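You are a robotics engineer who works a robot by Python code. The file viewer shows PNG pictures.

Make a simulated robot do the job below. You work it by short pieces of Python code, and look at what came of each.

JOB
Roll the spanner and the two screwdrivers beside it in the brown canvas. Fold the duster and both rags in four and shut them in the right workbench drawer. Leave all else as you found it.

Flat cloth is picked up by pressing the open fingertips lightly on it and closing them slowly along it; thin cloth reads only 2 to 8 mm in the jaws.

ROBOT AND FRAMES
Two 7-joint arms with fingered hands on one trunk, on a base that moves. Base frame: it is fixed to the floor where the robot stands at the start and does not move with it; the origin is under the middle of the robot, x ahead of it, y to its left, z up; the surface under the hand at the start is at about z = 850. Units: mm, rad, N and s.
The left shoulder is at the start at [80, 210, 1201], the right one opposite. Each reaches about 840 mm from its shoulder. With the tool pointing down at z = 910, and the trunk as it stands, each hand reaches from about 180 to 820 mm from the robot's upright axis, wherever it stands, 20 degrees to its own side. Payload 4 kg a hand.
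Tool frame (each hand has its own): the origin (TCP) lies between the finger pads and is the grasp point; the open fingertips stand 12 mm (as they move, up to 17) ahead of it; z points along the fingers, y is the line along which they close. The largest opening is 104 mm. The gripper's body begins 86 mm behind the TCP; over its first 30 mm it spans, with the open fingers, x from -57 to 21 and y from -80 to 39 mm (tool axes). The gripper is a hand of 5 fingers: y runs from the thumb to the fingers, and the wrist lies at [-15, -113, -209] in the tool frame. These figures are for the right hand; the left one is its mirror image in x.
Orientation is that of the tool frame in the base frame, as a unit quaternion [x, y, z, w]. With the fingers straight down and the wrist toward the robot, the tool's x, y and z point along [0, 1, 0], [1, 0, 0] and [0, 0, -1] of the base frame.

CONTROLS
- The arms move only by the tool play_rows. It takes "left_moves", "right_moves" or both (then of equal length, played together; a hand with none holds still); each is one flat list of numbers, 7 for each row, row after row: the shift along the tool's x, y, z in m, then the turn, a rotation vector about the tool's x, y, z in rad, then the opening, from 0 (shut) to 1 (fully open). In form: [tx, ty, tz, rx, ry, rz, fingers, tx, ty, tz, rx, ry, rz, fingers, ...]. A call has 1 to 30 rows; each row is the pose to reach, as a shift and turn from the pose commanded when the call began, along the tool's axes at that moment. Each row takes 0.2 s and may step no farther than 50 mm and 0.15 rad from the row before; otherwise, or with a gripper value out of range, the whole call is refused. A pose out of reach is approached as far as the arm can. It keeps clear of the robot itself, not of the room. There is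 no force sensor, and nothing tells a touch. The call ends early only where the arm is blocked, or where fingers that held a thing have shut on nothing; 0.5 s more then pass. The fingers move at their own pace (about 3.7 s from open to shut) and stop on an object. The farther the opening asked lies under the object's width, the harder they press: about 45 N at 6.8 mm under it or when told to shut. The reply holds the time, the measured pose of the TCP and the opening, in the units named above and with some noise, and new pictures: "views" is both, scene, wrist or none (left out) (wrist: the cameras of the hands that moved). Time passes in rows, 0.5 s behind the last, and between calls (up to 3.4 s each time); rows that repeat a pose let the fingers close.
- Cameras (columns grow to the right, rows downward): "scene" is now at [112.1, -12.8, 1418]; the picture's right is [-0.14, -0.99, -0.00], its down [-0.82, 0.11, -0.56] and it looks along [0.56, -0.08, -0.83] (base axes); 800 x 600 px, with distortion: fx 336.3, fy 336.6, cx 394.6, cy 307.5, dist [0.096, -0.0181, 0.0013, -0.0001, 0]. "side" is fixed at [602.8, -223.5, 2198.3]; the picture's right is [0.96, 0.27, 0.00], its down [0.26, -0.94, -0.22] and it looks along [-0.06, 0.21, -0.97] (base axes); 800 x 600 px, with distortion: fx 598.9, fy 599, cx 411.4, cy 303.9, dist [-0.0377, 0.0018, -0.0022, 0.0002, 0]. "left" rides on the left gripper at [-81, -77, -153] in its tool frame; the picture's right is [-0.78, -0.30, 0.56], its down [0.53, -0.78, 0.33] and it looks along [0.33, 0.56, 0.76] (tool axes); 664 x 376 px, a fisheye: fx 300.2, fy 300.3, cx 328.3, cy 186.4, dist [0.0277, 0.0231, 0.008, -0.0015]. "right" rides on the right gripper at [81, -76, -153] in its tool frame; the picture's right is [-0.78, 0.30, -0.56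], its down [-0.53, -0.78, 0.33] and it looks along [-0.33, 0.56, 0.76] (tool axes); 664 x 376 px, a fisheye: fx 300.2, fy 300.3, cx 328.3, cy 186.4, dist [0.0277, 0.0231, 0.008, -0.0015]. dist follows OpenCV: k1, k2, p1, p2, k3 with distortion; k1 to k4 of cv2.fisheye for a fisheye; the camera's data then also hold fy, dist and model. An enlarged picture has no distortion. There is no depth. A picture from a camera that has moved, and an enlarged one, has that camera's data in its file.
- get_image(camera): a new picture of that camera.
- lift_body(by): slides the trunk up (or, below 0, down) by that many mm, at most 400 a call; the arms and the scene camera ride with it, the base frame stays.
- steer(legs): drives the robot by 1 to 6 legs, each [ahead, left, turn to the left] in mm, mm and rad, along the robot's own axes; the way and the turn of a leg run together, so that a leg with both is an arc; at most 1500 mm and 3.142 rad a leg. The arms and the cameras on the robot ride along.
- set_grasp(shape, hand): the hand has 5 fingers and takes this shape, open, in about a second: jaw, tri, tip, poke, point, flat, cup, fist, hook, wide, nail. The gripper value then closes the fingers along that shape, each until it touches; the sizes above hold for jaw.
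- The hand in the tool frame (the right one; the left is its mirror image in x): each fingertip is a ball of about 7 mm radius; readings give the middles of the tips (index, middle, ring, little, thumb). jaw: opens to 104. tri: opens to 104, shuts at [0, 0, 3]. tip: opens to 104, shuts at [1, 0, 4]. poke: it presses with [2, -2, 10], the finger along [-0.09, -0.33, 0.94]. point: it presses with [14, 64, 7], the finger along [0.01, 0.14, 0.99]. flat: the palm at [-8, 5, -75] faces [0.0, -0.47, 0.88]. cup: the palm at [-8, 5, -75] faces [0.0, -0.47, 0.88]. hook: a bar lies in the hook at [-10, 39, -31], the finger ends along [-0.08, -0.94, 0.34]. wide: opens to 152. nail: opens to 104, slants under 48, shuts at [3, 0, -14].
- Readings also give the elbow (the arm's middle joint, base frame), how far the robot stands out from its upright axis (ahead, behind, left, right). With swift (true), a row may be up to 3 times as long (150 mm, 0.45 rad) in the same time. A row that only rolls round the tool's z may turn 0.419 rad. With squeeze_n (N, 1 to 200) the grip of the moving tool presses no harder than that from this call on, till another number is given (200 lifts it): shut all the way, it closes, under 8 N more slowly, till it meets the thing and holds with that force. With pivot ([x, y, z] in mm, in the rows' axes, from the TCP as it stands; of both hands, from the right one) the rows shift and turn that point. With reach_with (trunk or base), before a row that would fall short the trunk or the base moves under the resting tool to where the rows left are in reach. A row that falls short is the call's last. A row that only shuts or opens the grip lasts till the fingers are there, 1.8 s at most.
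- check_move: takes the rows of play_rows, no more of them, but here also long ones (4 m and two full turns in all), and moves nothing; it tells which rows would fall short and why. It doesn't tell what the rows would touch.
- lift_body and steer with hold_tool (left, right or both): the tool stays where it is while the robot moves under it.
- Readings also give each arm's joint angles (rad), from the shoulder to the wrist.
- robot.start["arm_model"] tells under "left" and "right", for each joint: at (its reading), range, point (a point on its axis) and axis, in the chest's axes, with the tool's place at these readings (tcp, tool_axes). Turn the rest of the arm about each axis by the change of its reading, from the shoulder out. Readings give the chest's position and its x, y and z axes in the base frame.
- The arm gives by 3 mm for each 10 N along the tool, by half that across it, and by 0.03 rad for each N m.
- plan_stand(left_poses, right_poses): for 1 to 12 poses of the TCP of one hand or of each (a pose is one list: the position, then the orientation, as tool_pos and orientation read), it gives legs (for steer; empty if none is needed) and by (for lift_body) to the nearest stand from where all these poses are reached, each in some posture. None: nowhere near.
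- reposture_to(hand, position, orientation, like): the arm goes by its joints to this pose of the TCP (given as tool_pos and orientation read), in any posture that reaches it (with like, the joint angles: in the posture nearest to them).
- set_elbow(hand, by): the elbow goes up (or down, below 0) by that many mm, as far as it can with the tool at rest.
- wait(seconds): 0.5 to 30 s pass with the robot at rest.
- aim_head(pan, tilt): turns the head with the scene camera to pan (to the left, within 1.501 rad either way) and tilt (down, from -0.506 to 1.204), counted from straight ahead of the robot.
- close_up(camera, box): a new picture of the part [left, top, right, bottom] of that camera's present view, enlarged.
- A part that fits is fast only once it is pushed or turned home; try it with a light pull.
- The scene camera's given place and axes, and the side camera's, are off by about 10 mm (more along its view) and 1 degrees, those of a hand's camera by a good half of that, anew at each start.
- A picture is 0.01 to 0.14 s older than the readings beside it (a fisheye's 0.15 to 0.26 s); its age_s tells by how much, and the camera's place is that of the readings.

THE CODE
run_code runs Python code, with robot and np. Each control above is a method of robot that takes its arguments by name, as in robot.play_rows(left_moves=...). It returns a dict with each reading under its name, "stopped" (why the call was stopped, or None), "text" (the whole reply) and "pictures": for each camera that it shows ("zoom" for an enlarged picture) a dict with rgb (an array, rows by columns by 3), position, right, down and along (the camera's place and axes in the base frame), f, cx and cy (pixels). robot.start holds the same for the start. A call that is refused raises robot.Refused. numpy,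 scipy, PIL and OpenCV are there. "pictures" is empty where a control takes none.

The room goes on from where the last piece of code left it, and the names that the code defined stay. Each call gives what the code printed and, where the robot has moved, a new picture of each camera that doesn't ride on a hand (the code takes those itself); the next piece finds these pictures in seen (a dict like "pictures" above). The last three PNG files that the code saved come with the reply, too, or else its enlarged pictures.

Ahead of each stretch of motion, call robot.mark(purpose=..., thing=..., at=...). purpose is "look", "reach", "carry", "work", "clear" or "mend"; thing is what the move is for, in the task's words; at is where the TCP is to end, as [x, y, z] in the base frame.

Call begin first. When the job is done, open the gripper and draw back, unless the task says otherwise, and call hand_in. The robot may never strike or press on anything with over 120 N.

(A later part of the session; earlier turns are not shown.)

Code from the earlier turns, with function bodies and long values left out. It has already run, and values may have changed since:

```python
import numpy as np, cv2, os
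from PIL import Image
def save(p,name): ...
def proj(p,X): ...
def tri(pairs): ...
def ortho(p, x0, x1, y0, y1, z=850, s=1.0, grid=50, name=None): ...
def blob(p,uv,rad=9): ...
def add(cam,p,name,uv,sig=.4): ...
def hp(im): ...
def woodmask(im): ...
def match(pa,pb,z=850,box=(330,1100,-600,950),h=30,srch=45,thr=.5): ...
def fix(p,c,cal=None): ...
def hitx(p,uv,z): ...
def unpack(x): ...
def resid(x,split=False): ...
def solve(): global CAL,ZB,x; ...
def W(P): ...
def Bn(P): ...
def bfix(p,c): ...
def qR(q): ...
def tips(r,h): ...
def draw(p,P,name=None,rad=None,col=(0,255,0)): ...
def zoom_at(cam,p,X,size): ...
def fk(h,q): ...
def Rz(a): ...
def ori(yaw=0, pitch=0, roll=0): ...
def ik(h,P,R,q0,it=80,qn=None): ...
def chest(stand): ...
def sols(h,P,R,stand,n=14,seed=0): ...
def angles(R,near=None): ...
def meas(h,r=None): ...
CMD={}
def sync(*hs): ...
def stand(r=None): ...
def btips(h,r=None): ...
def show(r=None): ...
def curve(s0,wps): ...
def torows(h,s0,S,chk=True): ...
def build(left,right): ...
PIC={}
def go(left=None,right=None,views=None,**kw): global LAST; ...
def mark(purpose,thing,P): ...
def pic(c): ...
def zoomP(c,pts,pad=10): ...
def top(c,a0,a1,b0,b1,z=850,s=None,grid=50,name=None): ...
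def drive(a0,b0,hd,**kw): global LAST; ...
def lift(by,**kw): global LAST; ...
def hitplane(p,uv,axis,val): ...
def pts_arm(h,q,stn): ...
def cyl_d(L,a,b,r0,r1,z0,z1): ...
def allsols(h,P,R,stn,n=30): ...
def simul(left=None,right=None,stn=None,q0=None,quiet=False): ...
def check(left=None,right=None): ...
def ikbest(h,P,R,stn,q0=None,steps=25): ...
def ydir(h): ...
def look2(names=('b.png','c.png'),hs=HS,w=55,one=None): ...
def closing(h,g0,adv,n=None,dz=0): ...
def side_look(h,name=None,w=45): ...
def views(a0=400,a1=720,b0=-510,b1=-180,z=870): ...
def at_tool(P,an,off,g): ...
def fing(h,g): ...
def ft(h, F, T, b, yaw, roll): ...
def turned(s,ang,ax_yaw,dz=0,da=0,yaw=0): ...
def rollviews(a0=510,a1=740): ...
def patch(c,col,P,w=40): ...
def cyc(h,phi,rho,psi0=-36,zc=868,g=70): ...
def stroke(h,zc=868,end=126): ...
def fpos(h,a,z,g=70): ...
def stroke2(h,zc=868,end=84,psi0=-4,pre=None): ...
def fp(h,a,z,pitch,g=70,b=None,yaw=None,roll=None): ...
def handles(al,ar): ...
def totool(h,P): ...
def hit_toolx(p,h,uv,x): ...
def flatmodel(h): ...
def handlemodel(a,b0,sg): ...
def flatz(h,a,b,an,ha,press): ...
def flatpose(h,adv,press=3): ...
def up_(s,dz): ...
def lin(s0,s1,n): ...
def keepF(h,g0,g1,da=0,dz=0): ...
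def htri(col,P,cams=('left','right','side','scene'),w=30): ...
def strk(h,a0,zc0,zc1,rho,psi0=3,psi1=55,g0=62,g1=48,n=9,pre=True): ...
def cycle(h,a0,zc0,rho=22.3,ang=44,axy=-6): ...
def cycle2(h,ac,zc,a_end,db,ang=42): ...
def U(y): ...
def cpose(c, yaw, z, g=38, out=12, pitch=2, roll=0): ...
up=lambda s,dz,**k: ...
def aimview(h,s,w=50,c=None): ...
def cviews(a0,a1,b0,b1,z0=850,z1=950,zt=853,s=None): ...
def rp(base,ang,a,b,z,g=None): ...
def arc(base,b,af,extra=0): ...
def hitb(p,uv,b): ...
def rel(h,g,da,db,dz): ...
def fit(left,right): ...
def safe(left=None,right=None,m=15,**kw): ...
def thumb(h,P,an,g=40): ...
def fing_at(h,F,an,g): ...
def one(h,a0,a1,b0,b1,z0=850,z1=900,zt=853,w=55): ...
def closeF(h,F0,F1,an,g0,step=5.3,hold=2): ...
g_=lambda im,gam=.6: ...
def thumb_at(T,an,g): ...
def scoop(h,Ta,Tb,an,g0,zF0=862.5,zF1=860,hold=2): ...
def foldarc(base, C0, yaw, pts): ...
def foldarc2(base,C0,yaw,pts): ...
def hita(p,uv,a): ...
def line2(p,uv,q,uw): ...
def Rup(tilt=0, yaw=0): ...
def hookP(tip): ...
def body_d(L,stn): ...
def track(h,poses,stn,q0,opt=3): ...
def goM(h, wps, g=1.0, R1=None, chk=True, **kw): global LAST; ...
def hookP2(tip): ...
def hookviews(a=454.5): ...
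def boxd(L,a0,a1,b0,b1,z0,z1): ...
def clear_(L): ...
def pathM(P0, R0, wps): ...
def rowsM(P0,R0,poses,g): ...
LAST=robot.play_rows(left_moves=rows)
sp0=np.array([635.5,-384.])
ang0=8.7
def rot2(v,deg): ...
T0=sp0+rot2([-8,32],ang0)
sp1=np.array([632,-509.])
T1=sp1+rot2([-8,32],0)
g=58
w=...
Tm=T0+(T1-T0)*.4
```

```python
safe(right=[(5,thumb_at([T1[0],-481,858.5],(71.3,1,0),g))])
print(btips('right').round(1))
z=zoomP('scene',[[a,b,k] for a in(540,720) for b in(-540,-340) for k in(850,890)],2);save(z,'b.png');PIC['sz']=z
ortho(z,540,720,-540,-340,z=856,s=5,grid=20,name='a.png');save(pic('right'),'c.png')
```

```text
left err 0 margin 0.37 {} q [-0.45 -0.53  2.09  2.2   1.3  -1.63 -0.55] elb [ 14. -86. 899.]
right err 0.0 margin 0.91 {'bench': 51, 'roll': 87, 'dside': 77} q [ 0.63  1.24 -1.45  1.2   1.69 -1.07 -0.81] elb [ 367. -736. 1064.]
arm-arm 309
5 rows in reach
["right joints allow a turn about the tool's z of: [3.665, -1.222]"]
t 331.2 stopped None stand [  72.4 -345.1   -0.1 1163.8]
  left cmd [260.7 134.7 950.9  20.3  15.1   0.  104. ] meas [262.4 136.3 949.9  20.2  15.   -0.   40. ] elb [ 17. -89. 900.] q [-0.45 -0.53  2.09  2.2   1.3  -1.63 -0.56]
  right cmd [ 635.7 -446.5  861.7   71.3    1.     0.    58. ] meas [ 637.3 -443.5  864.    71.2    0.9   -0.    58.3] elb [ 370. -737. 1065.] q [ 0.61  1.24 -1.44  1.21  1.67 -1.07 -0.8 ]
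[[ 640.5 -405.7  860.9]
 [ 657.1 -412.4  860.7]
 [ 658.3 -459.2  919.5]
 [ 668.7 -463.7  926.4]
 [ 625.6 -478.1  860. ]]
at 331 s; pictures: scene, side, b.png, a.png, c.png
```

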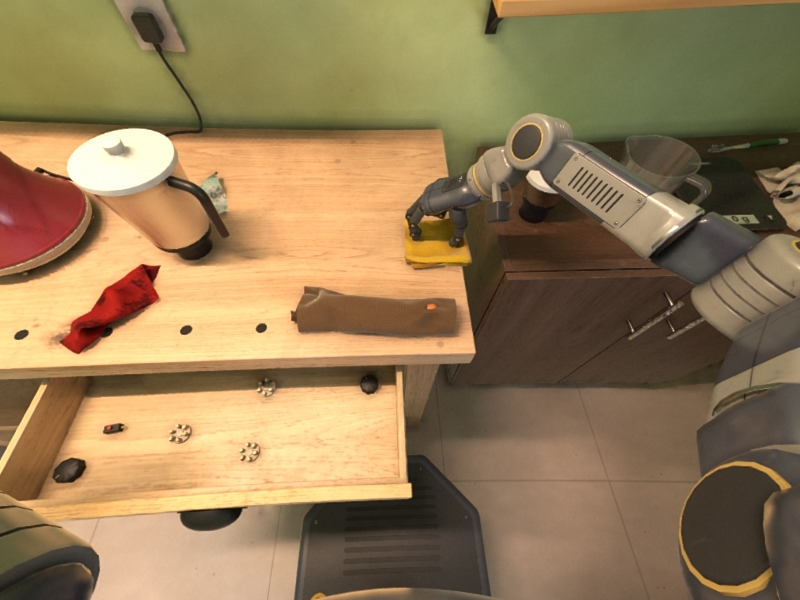

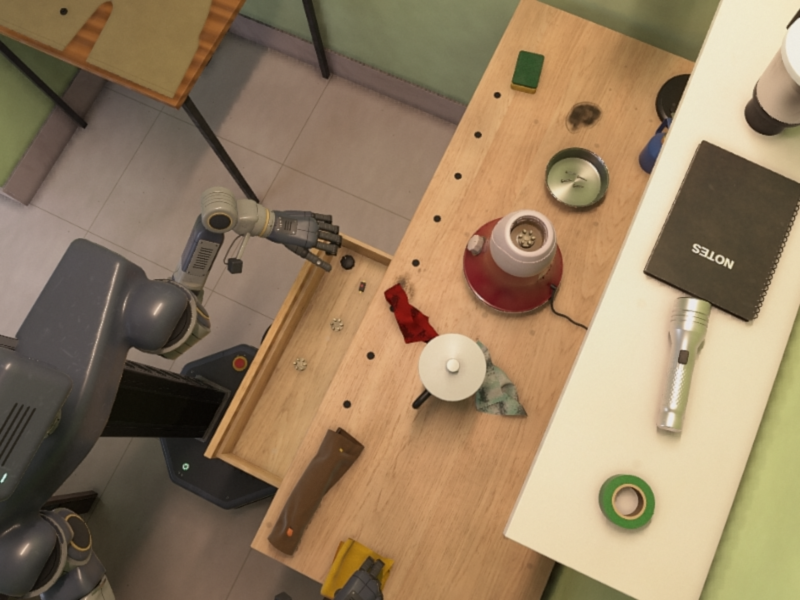

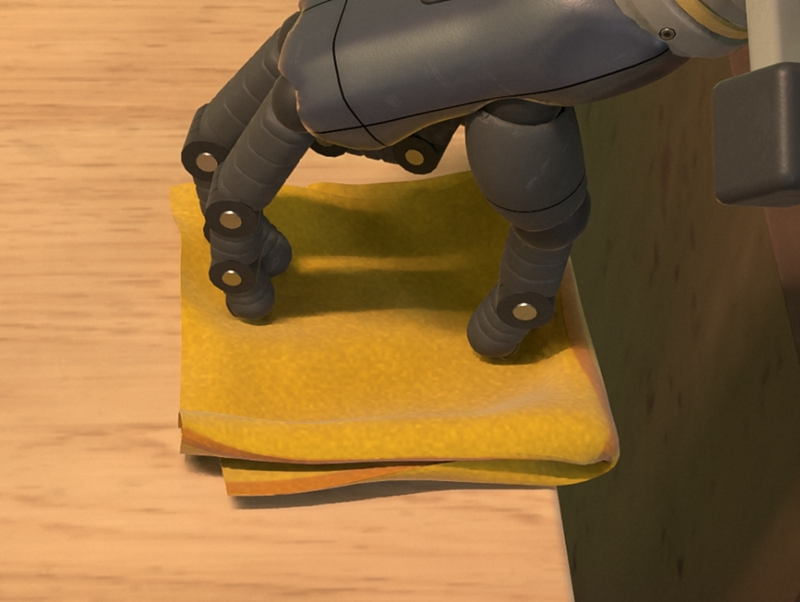

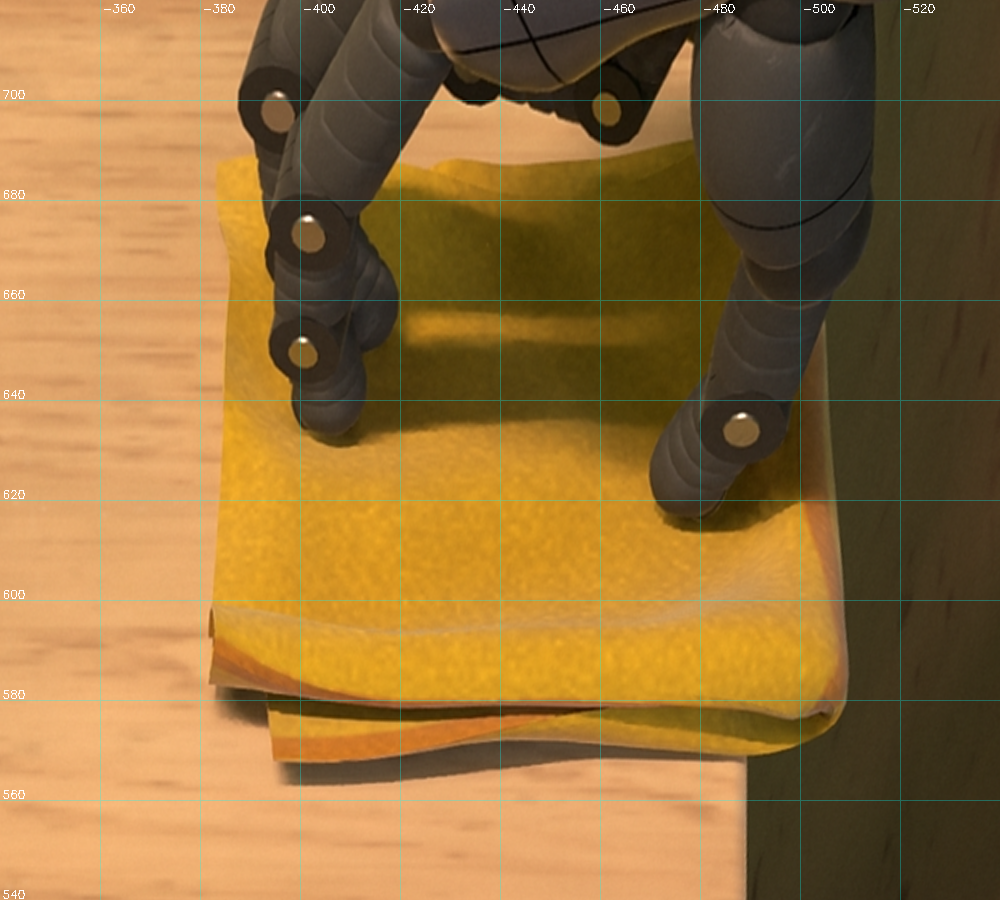

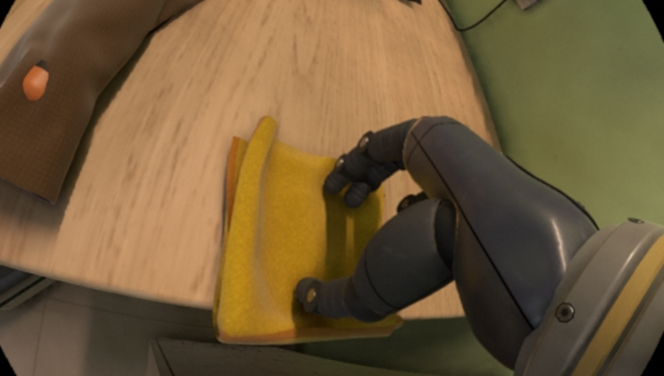

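```python
an=(72,33,0);Ta=627
sc=scoop('right',Ta,-499,an,74.2,zF0=867,zF1=862)
mark('reach','duster',sc[-1])
w=[(2,thumb_at([Ta-1,-487,878],(71.5,2,0),63)),(3,thumb_at([Ta,-527,864],(72,12,0),74.2)),(3,thumb_at([Ta,-522,828],(72,29,0),74.2)),(2,thumb_at([Ta,-501,819.5],an,74.2))]
C=curve(CMD['right'],w)
for s in list(C)+list(sc[[0,5,10,-1]]):
    R=ori(*s[3:6]);print((s[:3]+R@[0,-s[6]/2-7.5,2.6]).round(),(s[:3]+R@[-2.5,s[6]/2+7.3,3.8]).round())
safe(right=w,m=5)
print(btips('right').round(1))
z=zoomP('scene',[[a,b,k] for a in(540,720) for b in(-560,-360) for k in(820,890)],2);save(z,'b.png');save(pic('right'),'c.png')
```

```text
[ 625. -483.  870.] [ 651. -413.  870.]
[ 626. -487.  878.] [ 653. -414.  880.]
[ 626. -499.  876.] [ 654. -423.  880.]
[ 627. -517.  871.] [ 656. -438.  881.]
[ 627. -527.  864.] [ 656. -445.  881.]
[ 627. -526.  853.] [ 656. -446.  879.]
[ 627. -524.  839.] [ 655. -447.  874.]
[ 627. -522.  828.] [ 654. -448.  870.]
[ 627. -512.  822.] [ 653. -440.  868.]
[ 627. -501.  820.] [ 653. -430.  867.]
[ 627. -499.  822.] [ 651. -432.  867.]
[ 627. -499.  837.] [ 644. -454.  867.]
[ 627. -499.  849.] [ 638. -475.  865.]
[ 628. -497.  854.] [ 634. -486.  861.]
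left err 0 margin 0.37 {} q [-0.45 -0.53  2.09  2.2   1.3  -1.63 -0.56] elb [ 15. -87. 899.]
right err 0.0 margin 0.85 {'cup': 79, 'cab': 81, 'bench': 36, 'roll': 80, 'dside': 101} q [ 0.8   0.87 -1.2   1.06  2.02 -1.11 -1.47] elb [ 293. -729.  967.]
arm-arm 309
10 rows in reach
["right joints allow a turn about the tool's z of: [0.698, -1.745]"]
t 333.9 stopped None stand [  73.3 -345.6   -0.2 1162.5]
  left cmd [260.7 134.7 950.9  20.3  15.1   0.  104. ] meas [263.  135.8 950.1  20.2  14.9   0.1  40. ] elb [ 16. -88. 899.] q [-0.45 -0.53  2.09  2.2   1.3  -1.63 -0.55]
  right cmd [ 638.1 -466.8  846.    72.    33.     0.    74.2] meas [ 640.  -466.1  845.    72.3   32.8   -0.1   71.8] elb [ 295. -731.  965.] q [ 0.79  0.88 -1.2   1.07  2.   -1.11 -1.46]
[[ 643.8 -426.   865.6]
 [ 660.6 -431.4  865.4]
 [ 652.7 -508.2  887.9]
 [ 662.1 -515.9  893.2]
 [ 629.5 -500.5  817.9]]
at 334 s; pictures: scene, side, b.png, c.png
```

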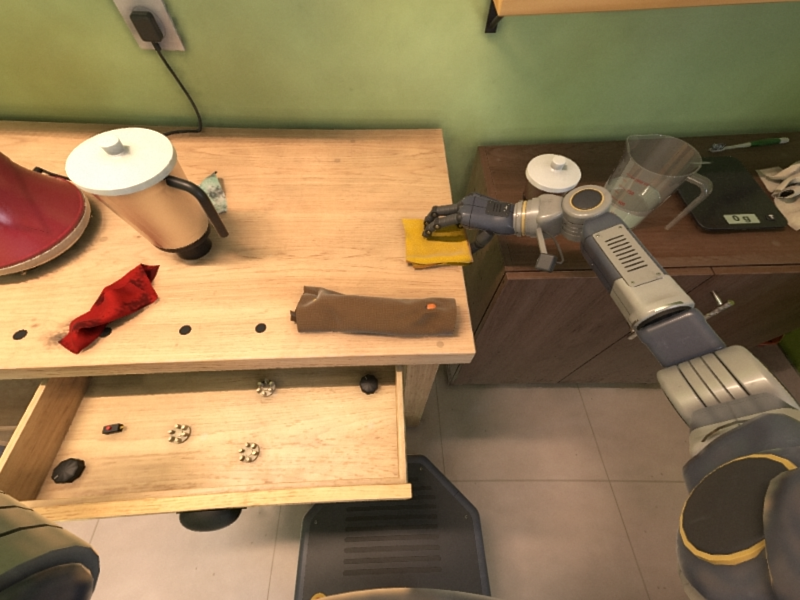

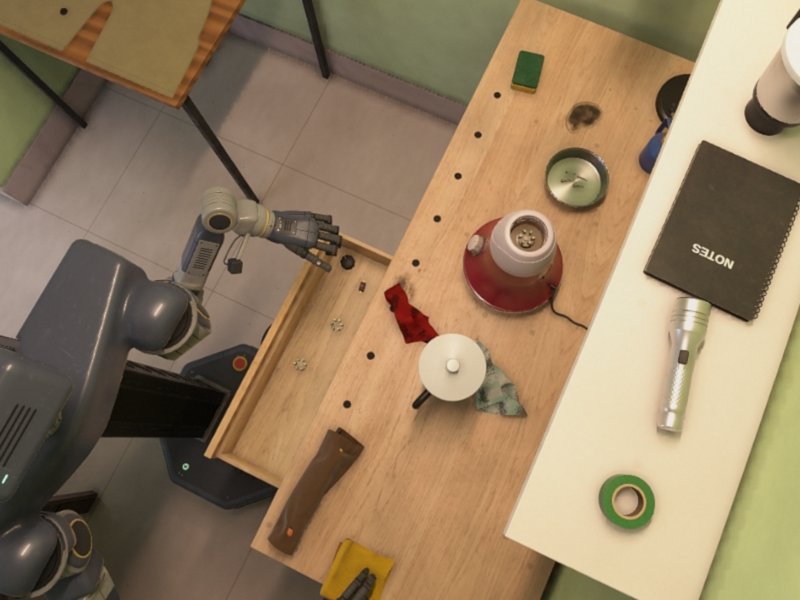

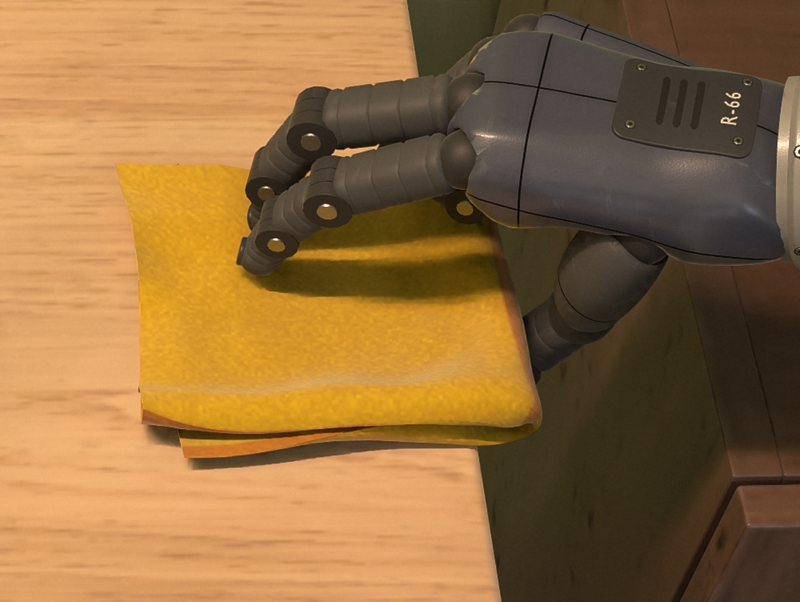

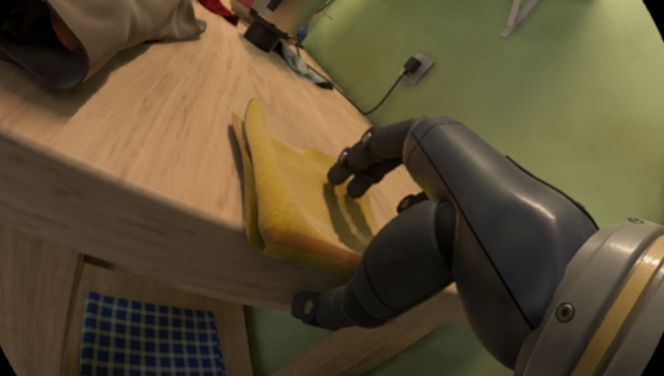

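```python
sc=scoop('right',Ta-1,-499.5,an,74.2,zF0=871,zF1=863)
safe(right=sc,m=5,squeeze_n=8)
print(btips('right').round(1),LAST['right_fingertips'])
z=zoomP('scene',[[a,b,k] for a in(540,720) for b in(-560,-360) for k in(820,890)],2);save(z,'b.png')
def tipview(h='right',w=55,name='c.png'):
    T=btips(h);c=T[[0,1,4]].mean(0);z=zoomP(h,[c+[i,j,k] for i in(-w,w) for j in(-w,w) for k in(-20,15)],5);PIC[h+'z']=z
    Image.fromarray(np.hstack([z['rgb'],np.vstack([pic(h)['rgb'],np.zeros((z['rgb'].shape[0]-376,664,3),np.uint8)])])).save(name)
tipview()
```

```text
left err 0 margin 0.37 {} q [-0.45 -0.53  2.09  2.2   1.3  -1.63 -0.55] elb [ 15. -86. 899.]
right err 0.0 margin 0.84 {'cup': 85, 'cab': 80, 'bench': 41, 'roll': 80, 'dside': 109} q [ 0.88  0.89 -1.2   1.11  2.01 -1.17 -1.44] elb [ 281. -743.  968.]
arm-arm 309
16 rows in reach
["right joints allow a turn about the tool's z of: [0.698, -1.745]"]
t 337.5 stopped None stand [  72.9 -345.7   -0.1 1163.5]
  left cmd [260.7 134.7 950.9  20.3  15.1   0.  104. ] meas [262.8 135.7 950.   20.2  14.9   0.1  40. ] elb [ 17. -88. 900.] q [-0.45 -0.53  2.09  2.2   1.3  -1.63 -0.56]
  right cmd [ 628.  -493.3  861.1   72.    33.     0.     0. ] meas [ 630.  -492.8  861.7   72.3   32.9   -0.2    6.2] elb [ 283. -745.  970.] q [ 0.87  0.89 -1.2   1.11  2.01 -1.16 -1.44]
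[[ 623.3 -488.5  859.1]
 [ 639.6 -492.2  859.5]
 [ 641.6 -535.3  905.9]
 [ 652.8 -542.9  909.7]
 [ 625.6 -505.7  849.9]] [[7.7, 0.3, 3.2], [-9.0, 1.7, 3.8], [-24.2, -7.0, -57.1], [-37.2, -8.2, -62.3], [0.3, -17.9, 2.5]]
at 338 s; pictures: scene, side, b.png, c.png
```

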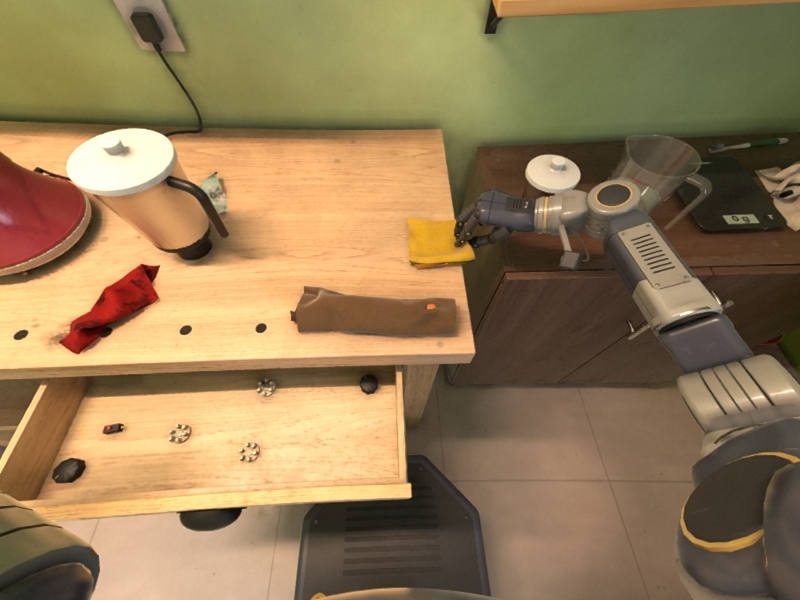

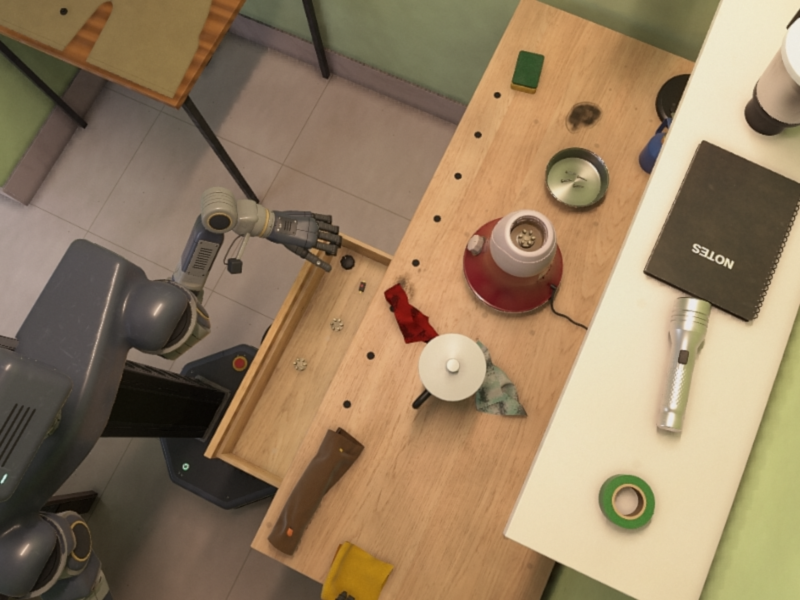

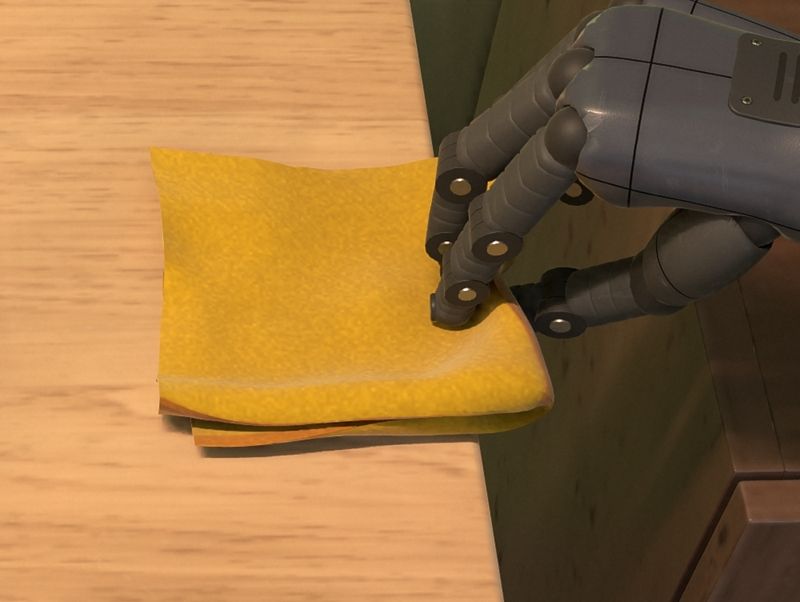

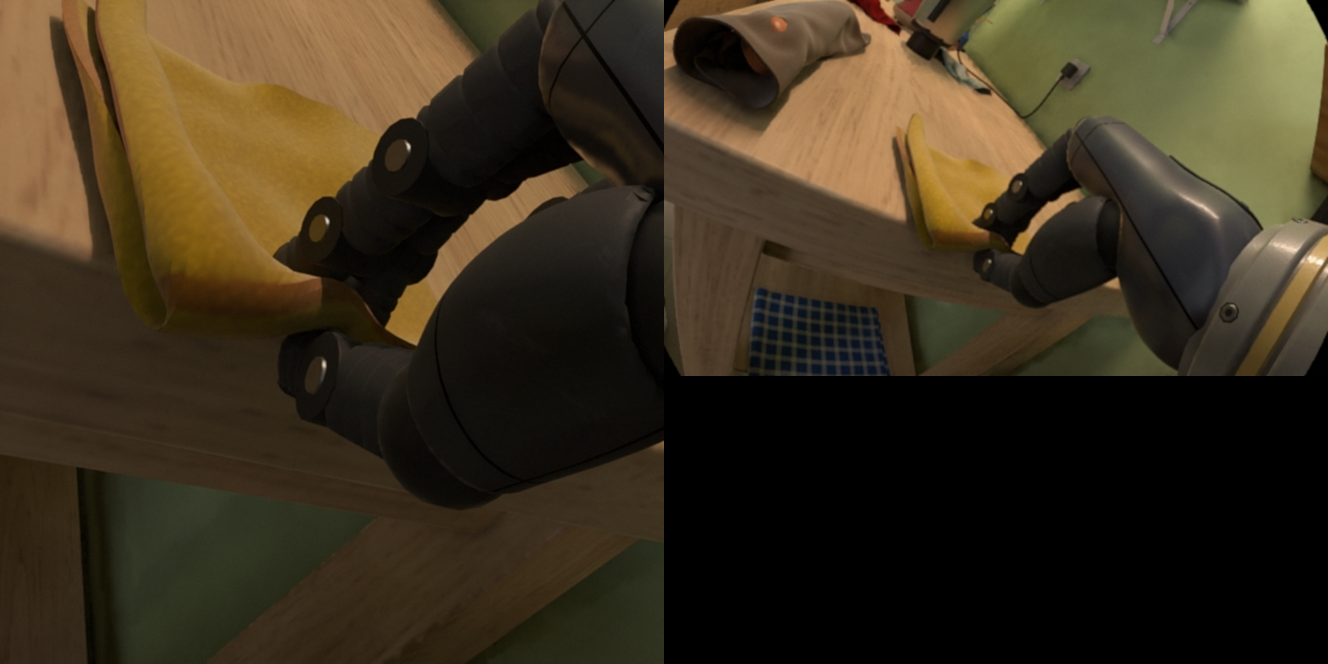

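```python
w=[(4,[626,-478,930,72,28,0,0]),(4,[595,-440,1015,72,25,0,0]),(5,[450,-330,1045,72,25,0,0]),(5,[315,-200,985,72,22,0,0]),(5,[306,-150,850,72,20,0,0])]
w2=[(3,[306,-160,800,72,18,0,0]),(4,[306,-215,735,72,14,0,0]),(4,[306,-255,706,72,10,0,0])]
simul(right=w+w2)
mark('carry','duster',[306,-255,706])
safe(right=w,m=10)
z=zoomP('scene',[[a,b,k] for a in(220,400) for b in(-370,-50) for k in(690,860)],2);save(z,'b.png');tipview(w=90)
top('side',180,420,-400,-20,z=720,name='a.png')
```

```text
left err 0 margin 0.37 {} q [-0.45 -0.53  2.09  2.2   1.3  -1.63 -0.56] elb [ 16. -87. 899.]
right err 0.0 margin 0.24 {'cup': 90, 'cab': 91, 'bench': 34, 'roll': 65, 'dfront': 27, 'dside': 10} q [ 0.45  0.89 -2.33  1.82 -0.12 -0.62  1.09] elb [ 361. -673.  986.]
arm-arm 90
left err 0 margin 0.37 {} q [-0.45 -0.53  2.09  2.2   1.3  -1.63 -0.56] elb [ 16. -87. 899.]
right err 0.0 margin 0.24 {'cup': 90, 'cab': 91, 'bench': 65, 'roll': 70, 'dfront': 71} q [ 0.08  0.96 -1.87  1.96  0.11 -0.88  1.02] elb [ 397. -594.  997.]
arm-arm 93
23 rows in reach
["right joints allow a turn about the tool's z of: [1.571, -1.222]"]
t 344.1 stopped None stand [  72.7 -344.7   -0.2 1162.5]
  left cmd [260.7 134.7 950.9  20.3  15.1   0.  104. ] meas [263.  136.3 949.9  20.2  15.   -0.   40. ] elb [ 16. -88. 899.] q [-0.46 -0.53  2.09  2.2   1.3  -1.63 -0.55]
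  right cmd [ 306. -150.  850.   72.   20.    0.    0.] meas [ 308.3 -149.2  849.    71.9   20.     0.1    0. ] elb [ 393. -596.  990.] q [ 0.08  0.94 -1.85  1.96  0.12 -0.88  0.98]
at 344 s; pictures: scene, side, b.png, c.png, a.png
```

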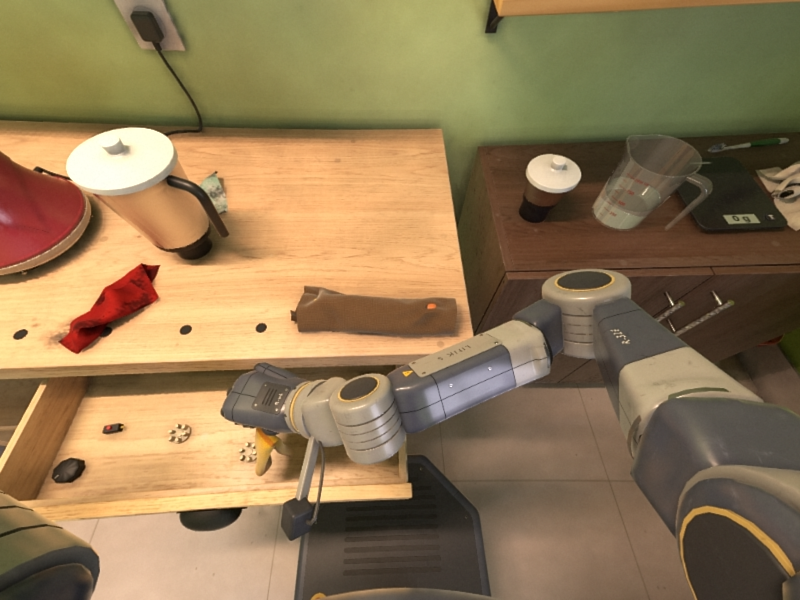

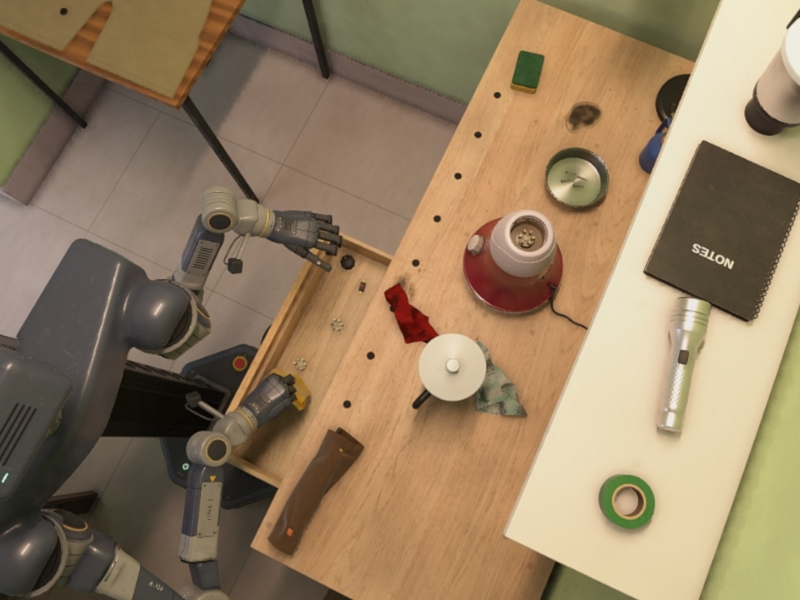

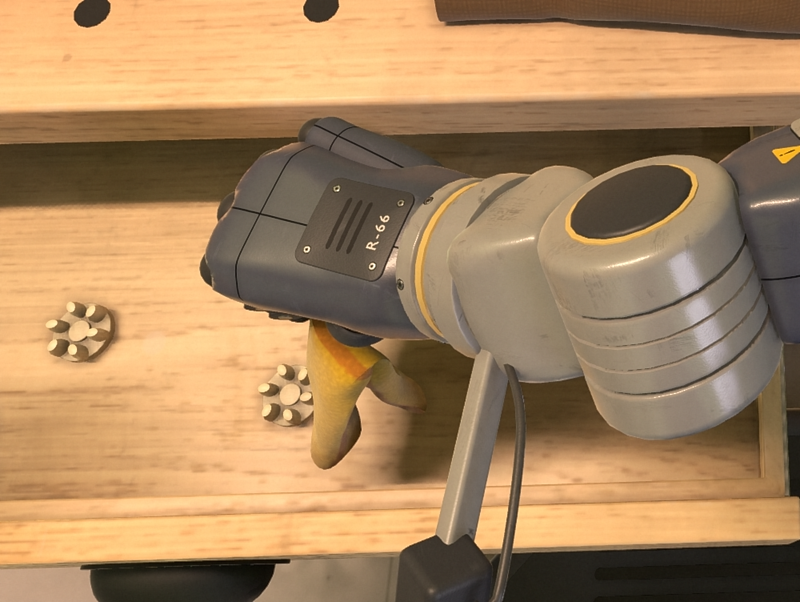

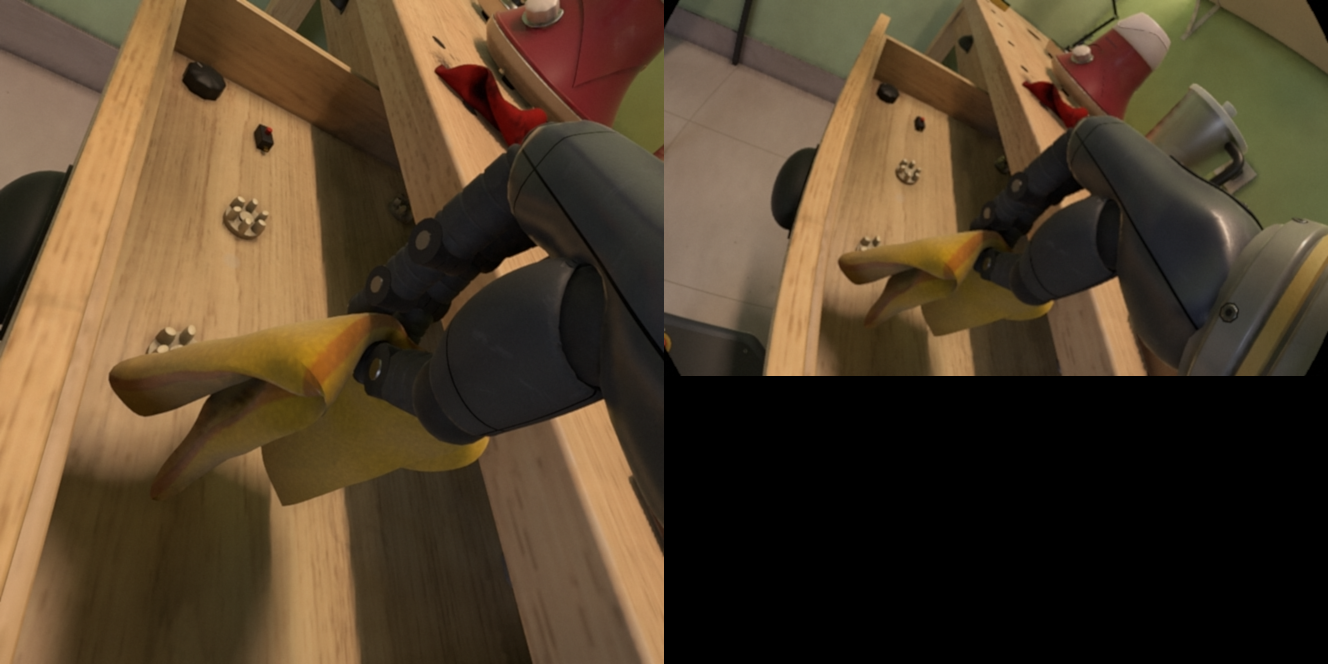

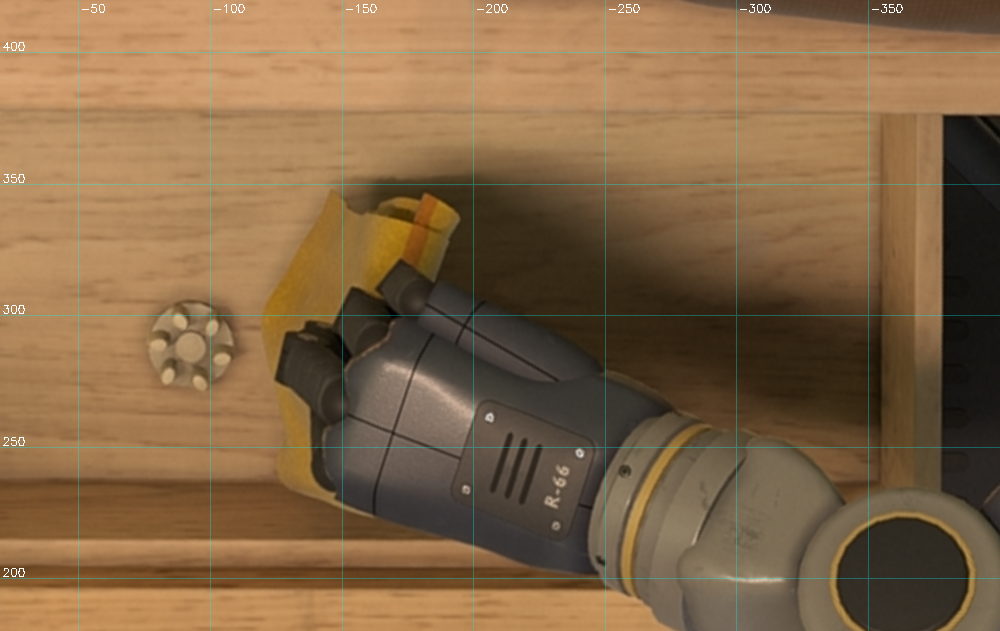

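```python
hz=PIC['rightz']
print('top near',tri([(hz,(135,413)),(z,(345,455))]),tri([(hz,(110,378)),(z,(320,465))]))
print('bottom near',tri([(hz,(153,497)),(z,(422,407))]))
print('spine near',tri([(hz,(325,402)),(z,(370,378))]))
lz=zoomP('left',[[a,b,k] for a in(230,390) for b in(-220,-100) for k in(700,880)],4);save(lz,'l.png')
print(btips('right').round(1))
```

```text
top near (array([ 245.8, -153. ,  760.6]), [4.6, 4.6]) (array([ 243.4, -124.6,  722. ]), [1.2, 1.2])
bottom near (array([ 268.7, -177.9,  730.5]), [0.7, 0.7])
spine near (array([ 265.3, -190.1,  862.1]), [2.3, 2.3])
[[ 299.9 -146.7  846.3]
 [ 317.1 -150.   845. ]
 [ 323.6 -182.7  908.3]
 [ 334.5 -188.9  912.2]
 [ 305.3 -162.8  841. ]]
at 344 s; pictures: l.png
```

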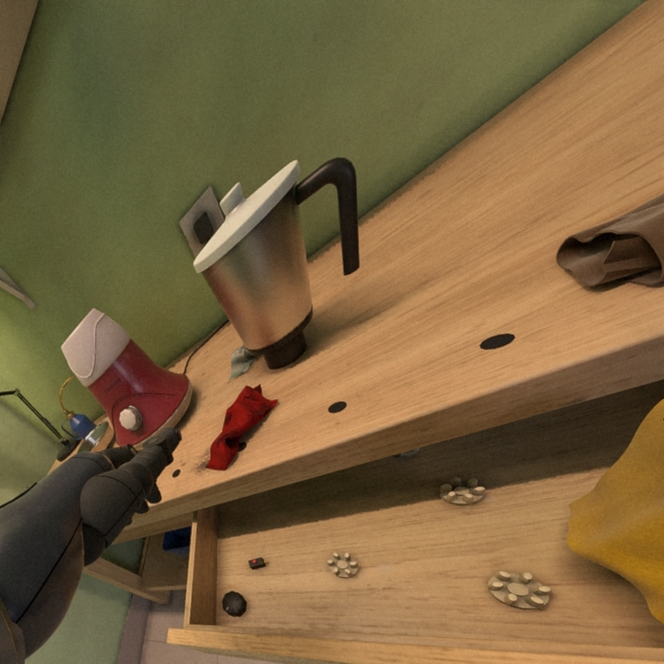

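```python
w=[(2,[307,-152,823,72,27,0,0]),(2,[307,-177,809,72,24,0,0]),(3,[307,-218,787,72,14,0,0])]
w2=[(3,[307,-260,748,72,3,0,0]),(3,[307,-284,713,72,-4,0,0])]
simul(right=w+w2)
safe(right=w,m=10)
z=zoomP('scene',[[a,b,k] for a in(220,400) for b in(-370,-50) for k in(690,860)],2);save(z,'b.png');tipview(w=90)
top('side',180,420,-400,-20,z=700,name='a.png')
```

```text
left err 0 margin 0.37 {} q [-0.46 -0.53  2.09  2.2   1.3  -1.63 -0.55] elb [ 15. -85. 899.]
right err 0.0 margin 0.32 {'bench': 28, 'roll': 62, 'dfront': 47, 'dside': 21} q [ 0.27  1.07 -2.24  1.88  0.33 -0.78  0.96] elb [ 404. -642. 1030.]
arm-arm 118
left err 0 margin 0.37 {} q [-0.46 -0.53  2.09  2.2   1.3  -1.63 -0.55] elb [ 15. -85. 899.]
right err 0.0 margin 0.43 {'bench': 33, 'roll': 63, 'dfront': 54, 'dside': 90} q [ 0.34  0.96 -2.14  1.99  0.04 -0.77  1.02] elb [ 382. -653.  999.]
arm-arm 118
7 rows in reach
["right joints allow a turn about the tool's z of: [1.745, -2.793]"]
t 346.0 stopped None stand [  72.9 -344.9   -0.2 1163.4]
  left cmd [260.7 134.7 950.9  20.3  15.1   0.  104. ] meas [263.2 136.  949.9  20.2  15.   -0.   40. ] elb [ 17. -88. 900.] q [-0.45 -0.53  2.09  2.2   1.3  -1.63 -0.55]
  right cmd [ 307. -218.  787.   72.   14.    0.    0.] meas [ 309.1 -218.4  786.6   71.8   13.9    0.2    0. ] elb [ 382. -654.  998.] q [ 0.33  0.95 -2.13  1.98  0.05 -0.77  1.01]
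at 346 s; pictures: scene, side, b.png, c.png, a.png
```

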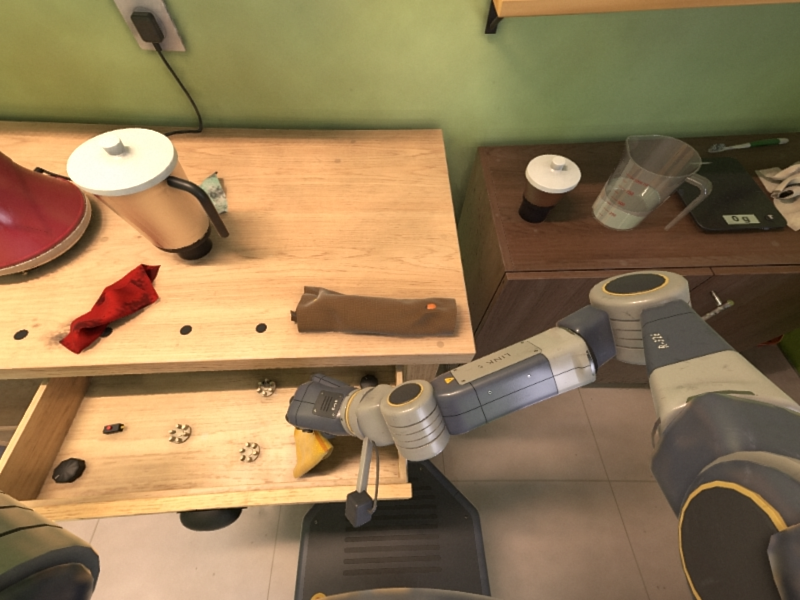

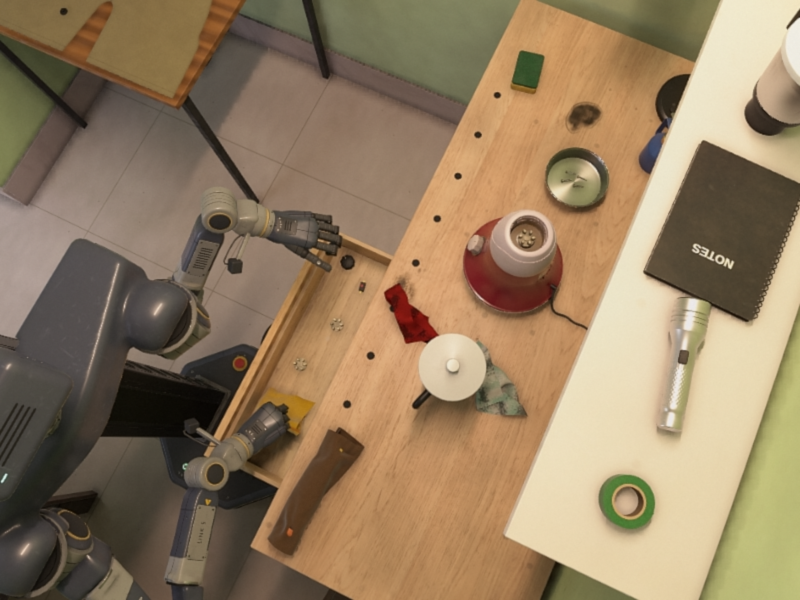

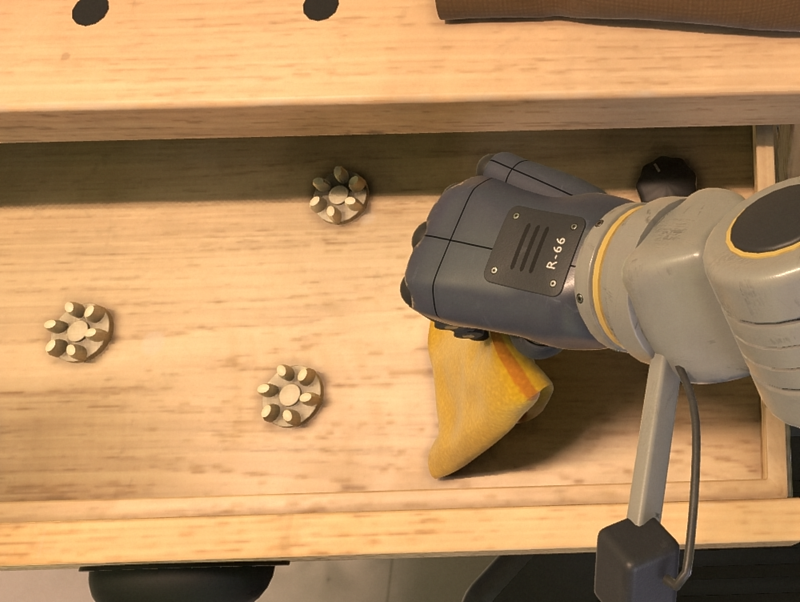

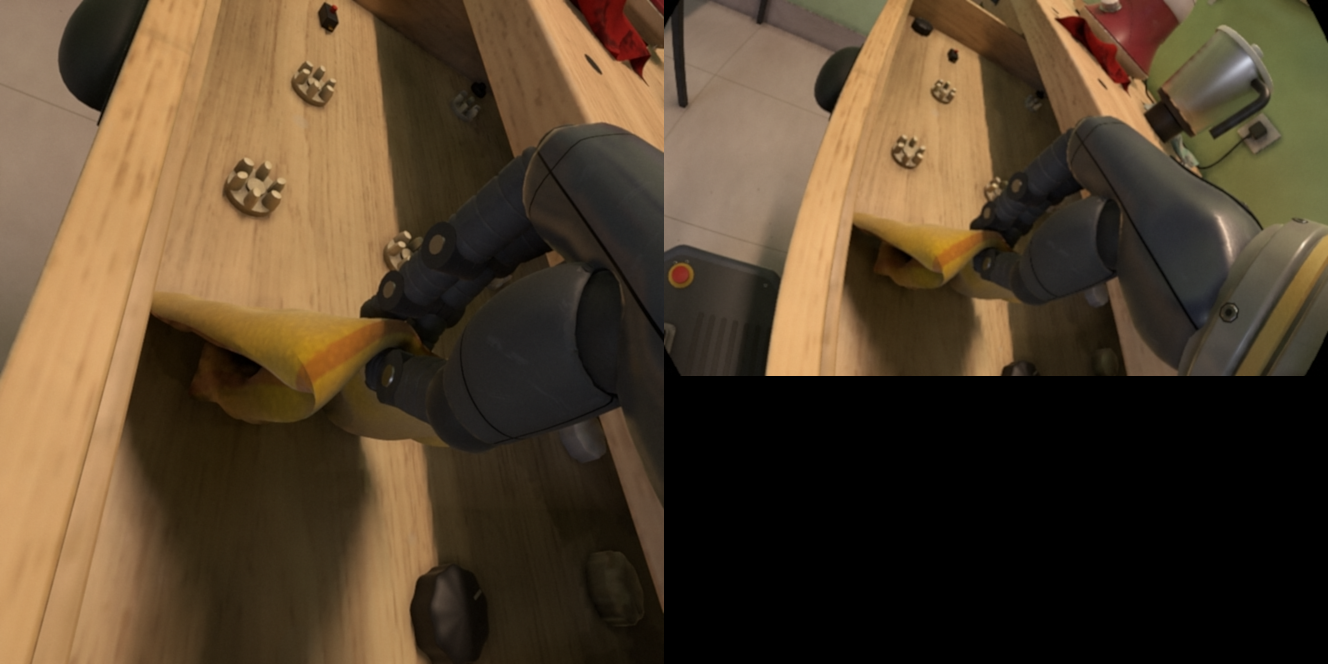

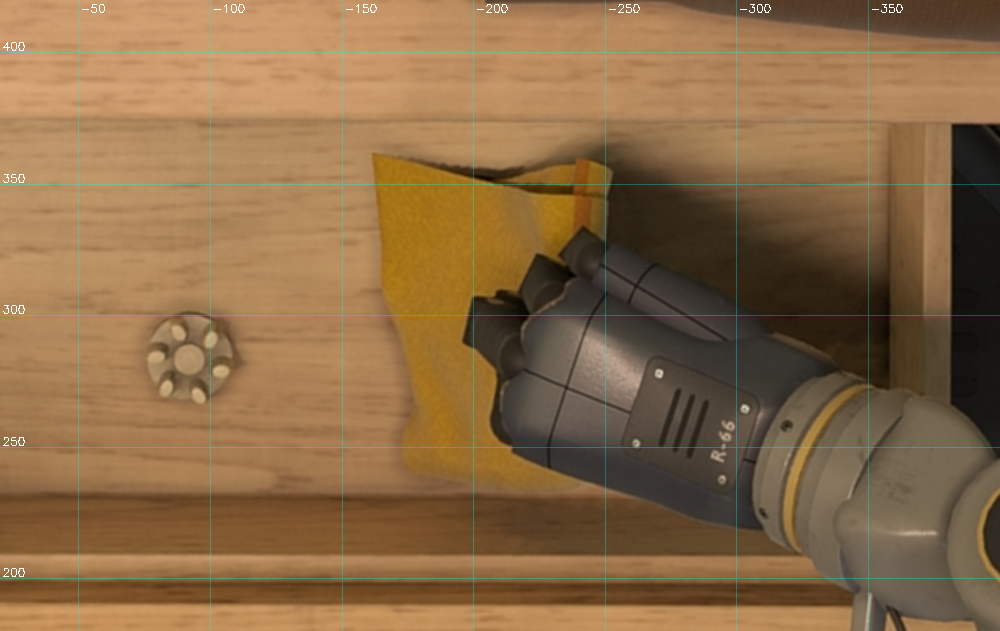

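```python
zz=zoomP('right',[[a,b,k] for a in(235,330) for b in(-270,-160) for k in(690,760)],3)
zz['rgb']=np.clip((zz['rgb'].astype(float)/255)**0.6*255*1.3,0,255).astype(np.uint8)
draw(zz,[[a,b,690] for a in (260,280,300,320) for b in (-180,-200,-220,-240)],'c.png')
print(zz['position'])
```

```text
[ 199.68 -300.19  910.14]
at 346 s; pictures: c.png
```

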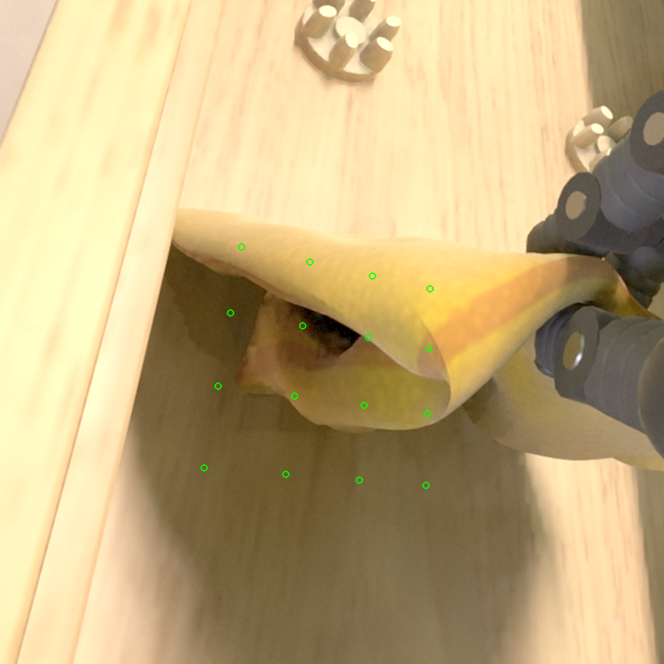

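```python
w=[(2,[307,-256,783,72,7,0,0]),(3,[307,-291,763,72,-5,0,0]),(2,[307,-291,738,72,-9,0,0]),(3,[307,-282,715,72,-5,0,0])]
safe(right=w,m=10)
def dviews():
    z=zoomP('scene',[[a,b,k] for a in(220,400) for b in(-370,-100) for k in(690,800)],2);save(z,'b.png');PIC['sz']=z;tipview(w=90)
    top('side',180,420,-400,-20,z=700,name='a.png')
dviews()
```

```text
left err 0 margin 0.37 {} q [-0.45 -0.53  2.09  2.2   1.3  -1.63 -0.55] elb [ 15. -86. 899.]
right err 0.0 margin 0.34 {'bench': 25, 'roll': 59, 'dfront': 49, 'dside': 22} q [ 0.25  1.07 -2.23  1.87  0.37 -0.8   0.95] elb [ 407. -636. 1033.]
arm-arm 176
10 rows in reach
["right joints allow a turn about the tool's z of: [1.571, -0.524]"]
t 348.8 stopped None stand [  72.8 -344.8   -0.2 1162.1]
  left cmd [260.7 134.7 950.9  20.3  15.1   0.  104. ] meas [263.  136.2 949.9  20.2  14.9   0.   40. ] elb [ 16. -88. 899.] q [-0.46 -0.54  2.09  2.2   1.3  -1.63 -0.55]
  right cmd [ 307. -282.  715.   72.   -5.    0.    0.] meas [ 309.4 -282.1  714.6   72.    -5.2    0.1    0. ] elb [ 408. -639. 1030.] q [ 0.24  1.07 -2.21  1.87  0.38 -0.81  0.94]
at 349 s; pictures: scene, side, b.png, c.png, a.png
```

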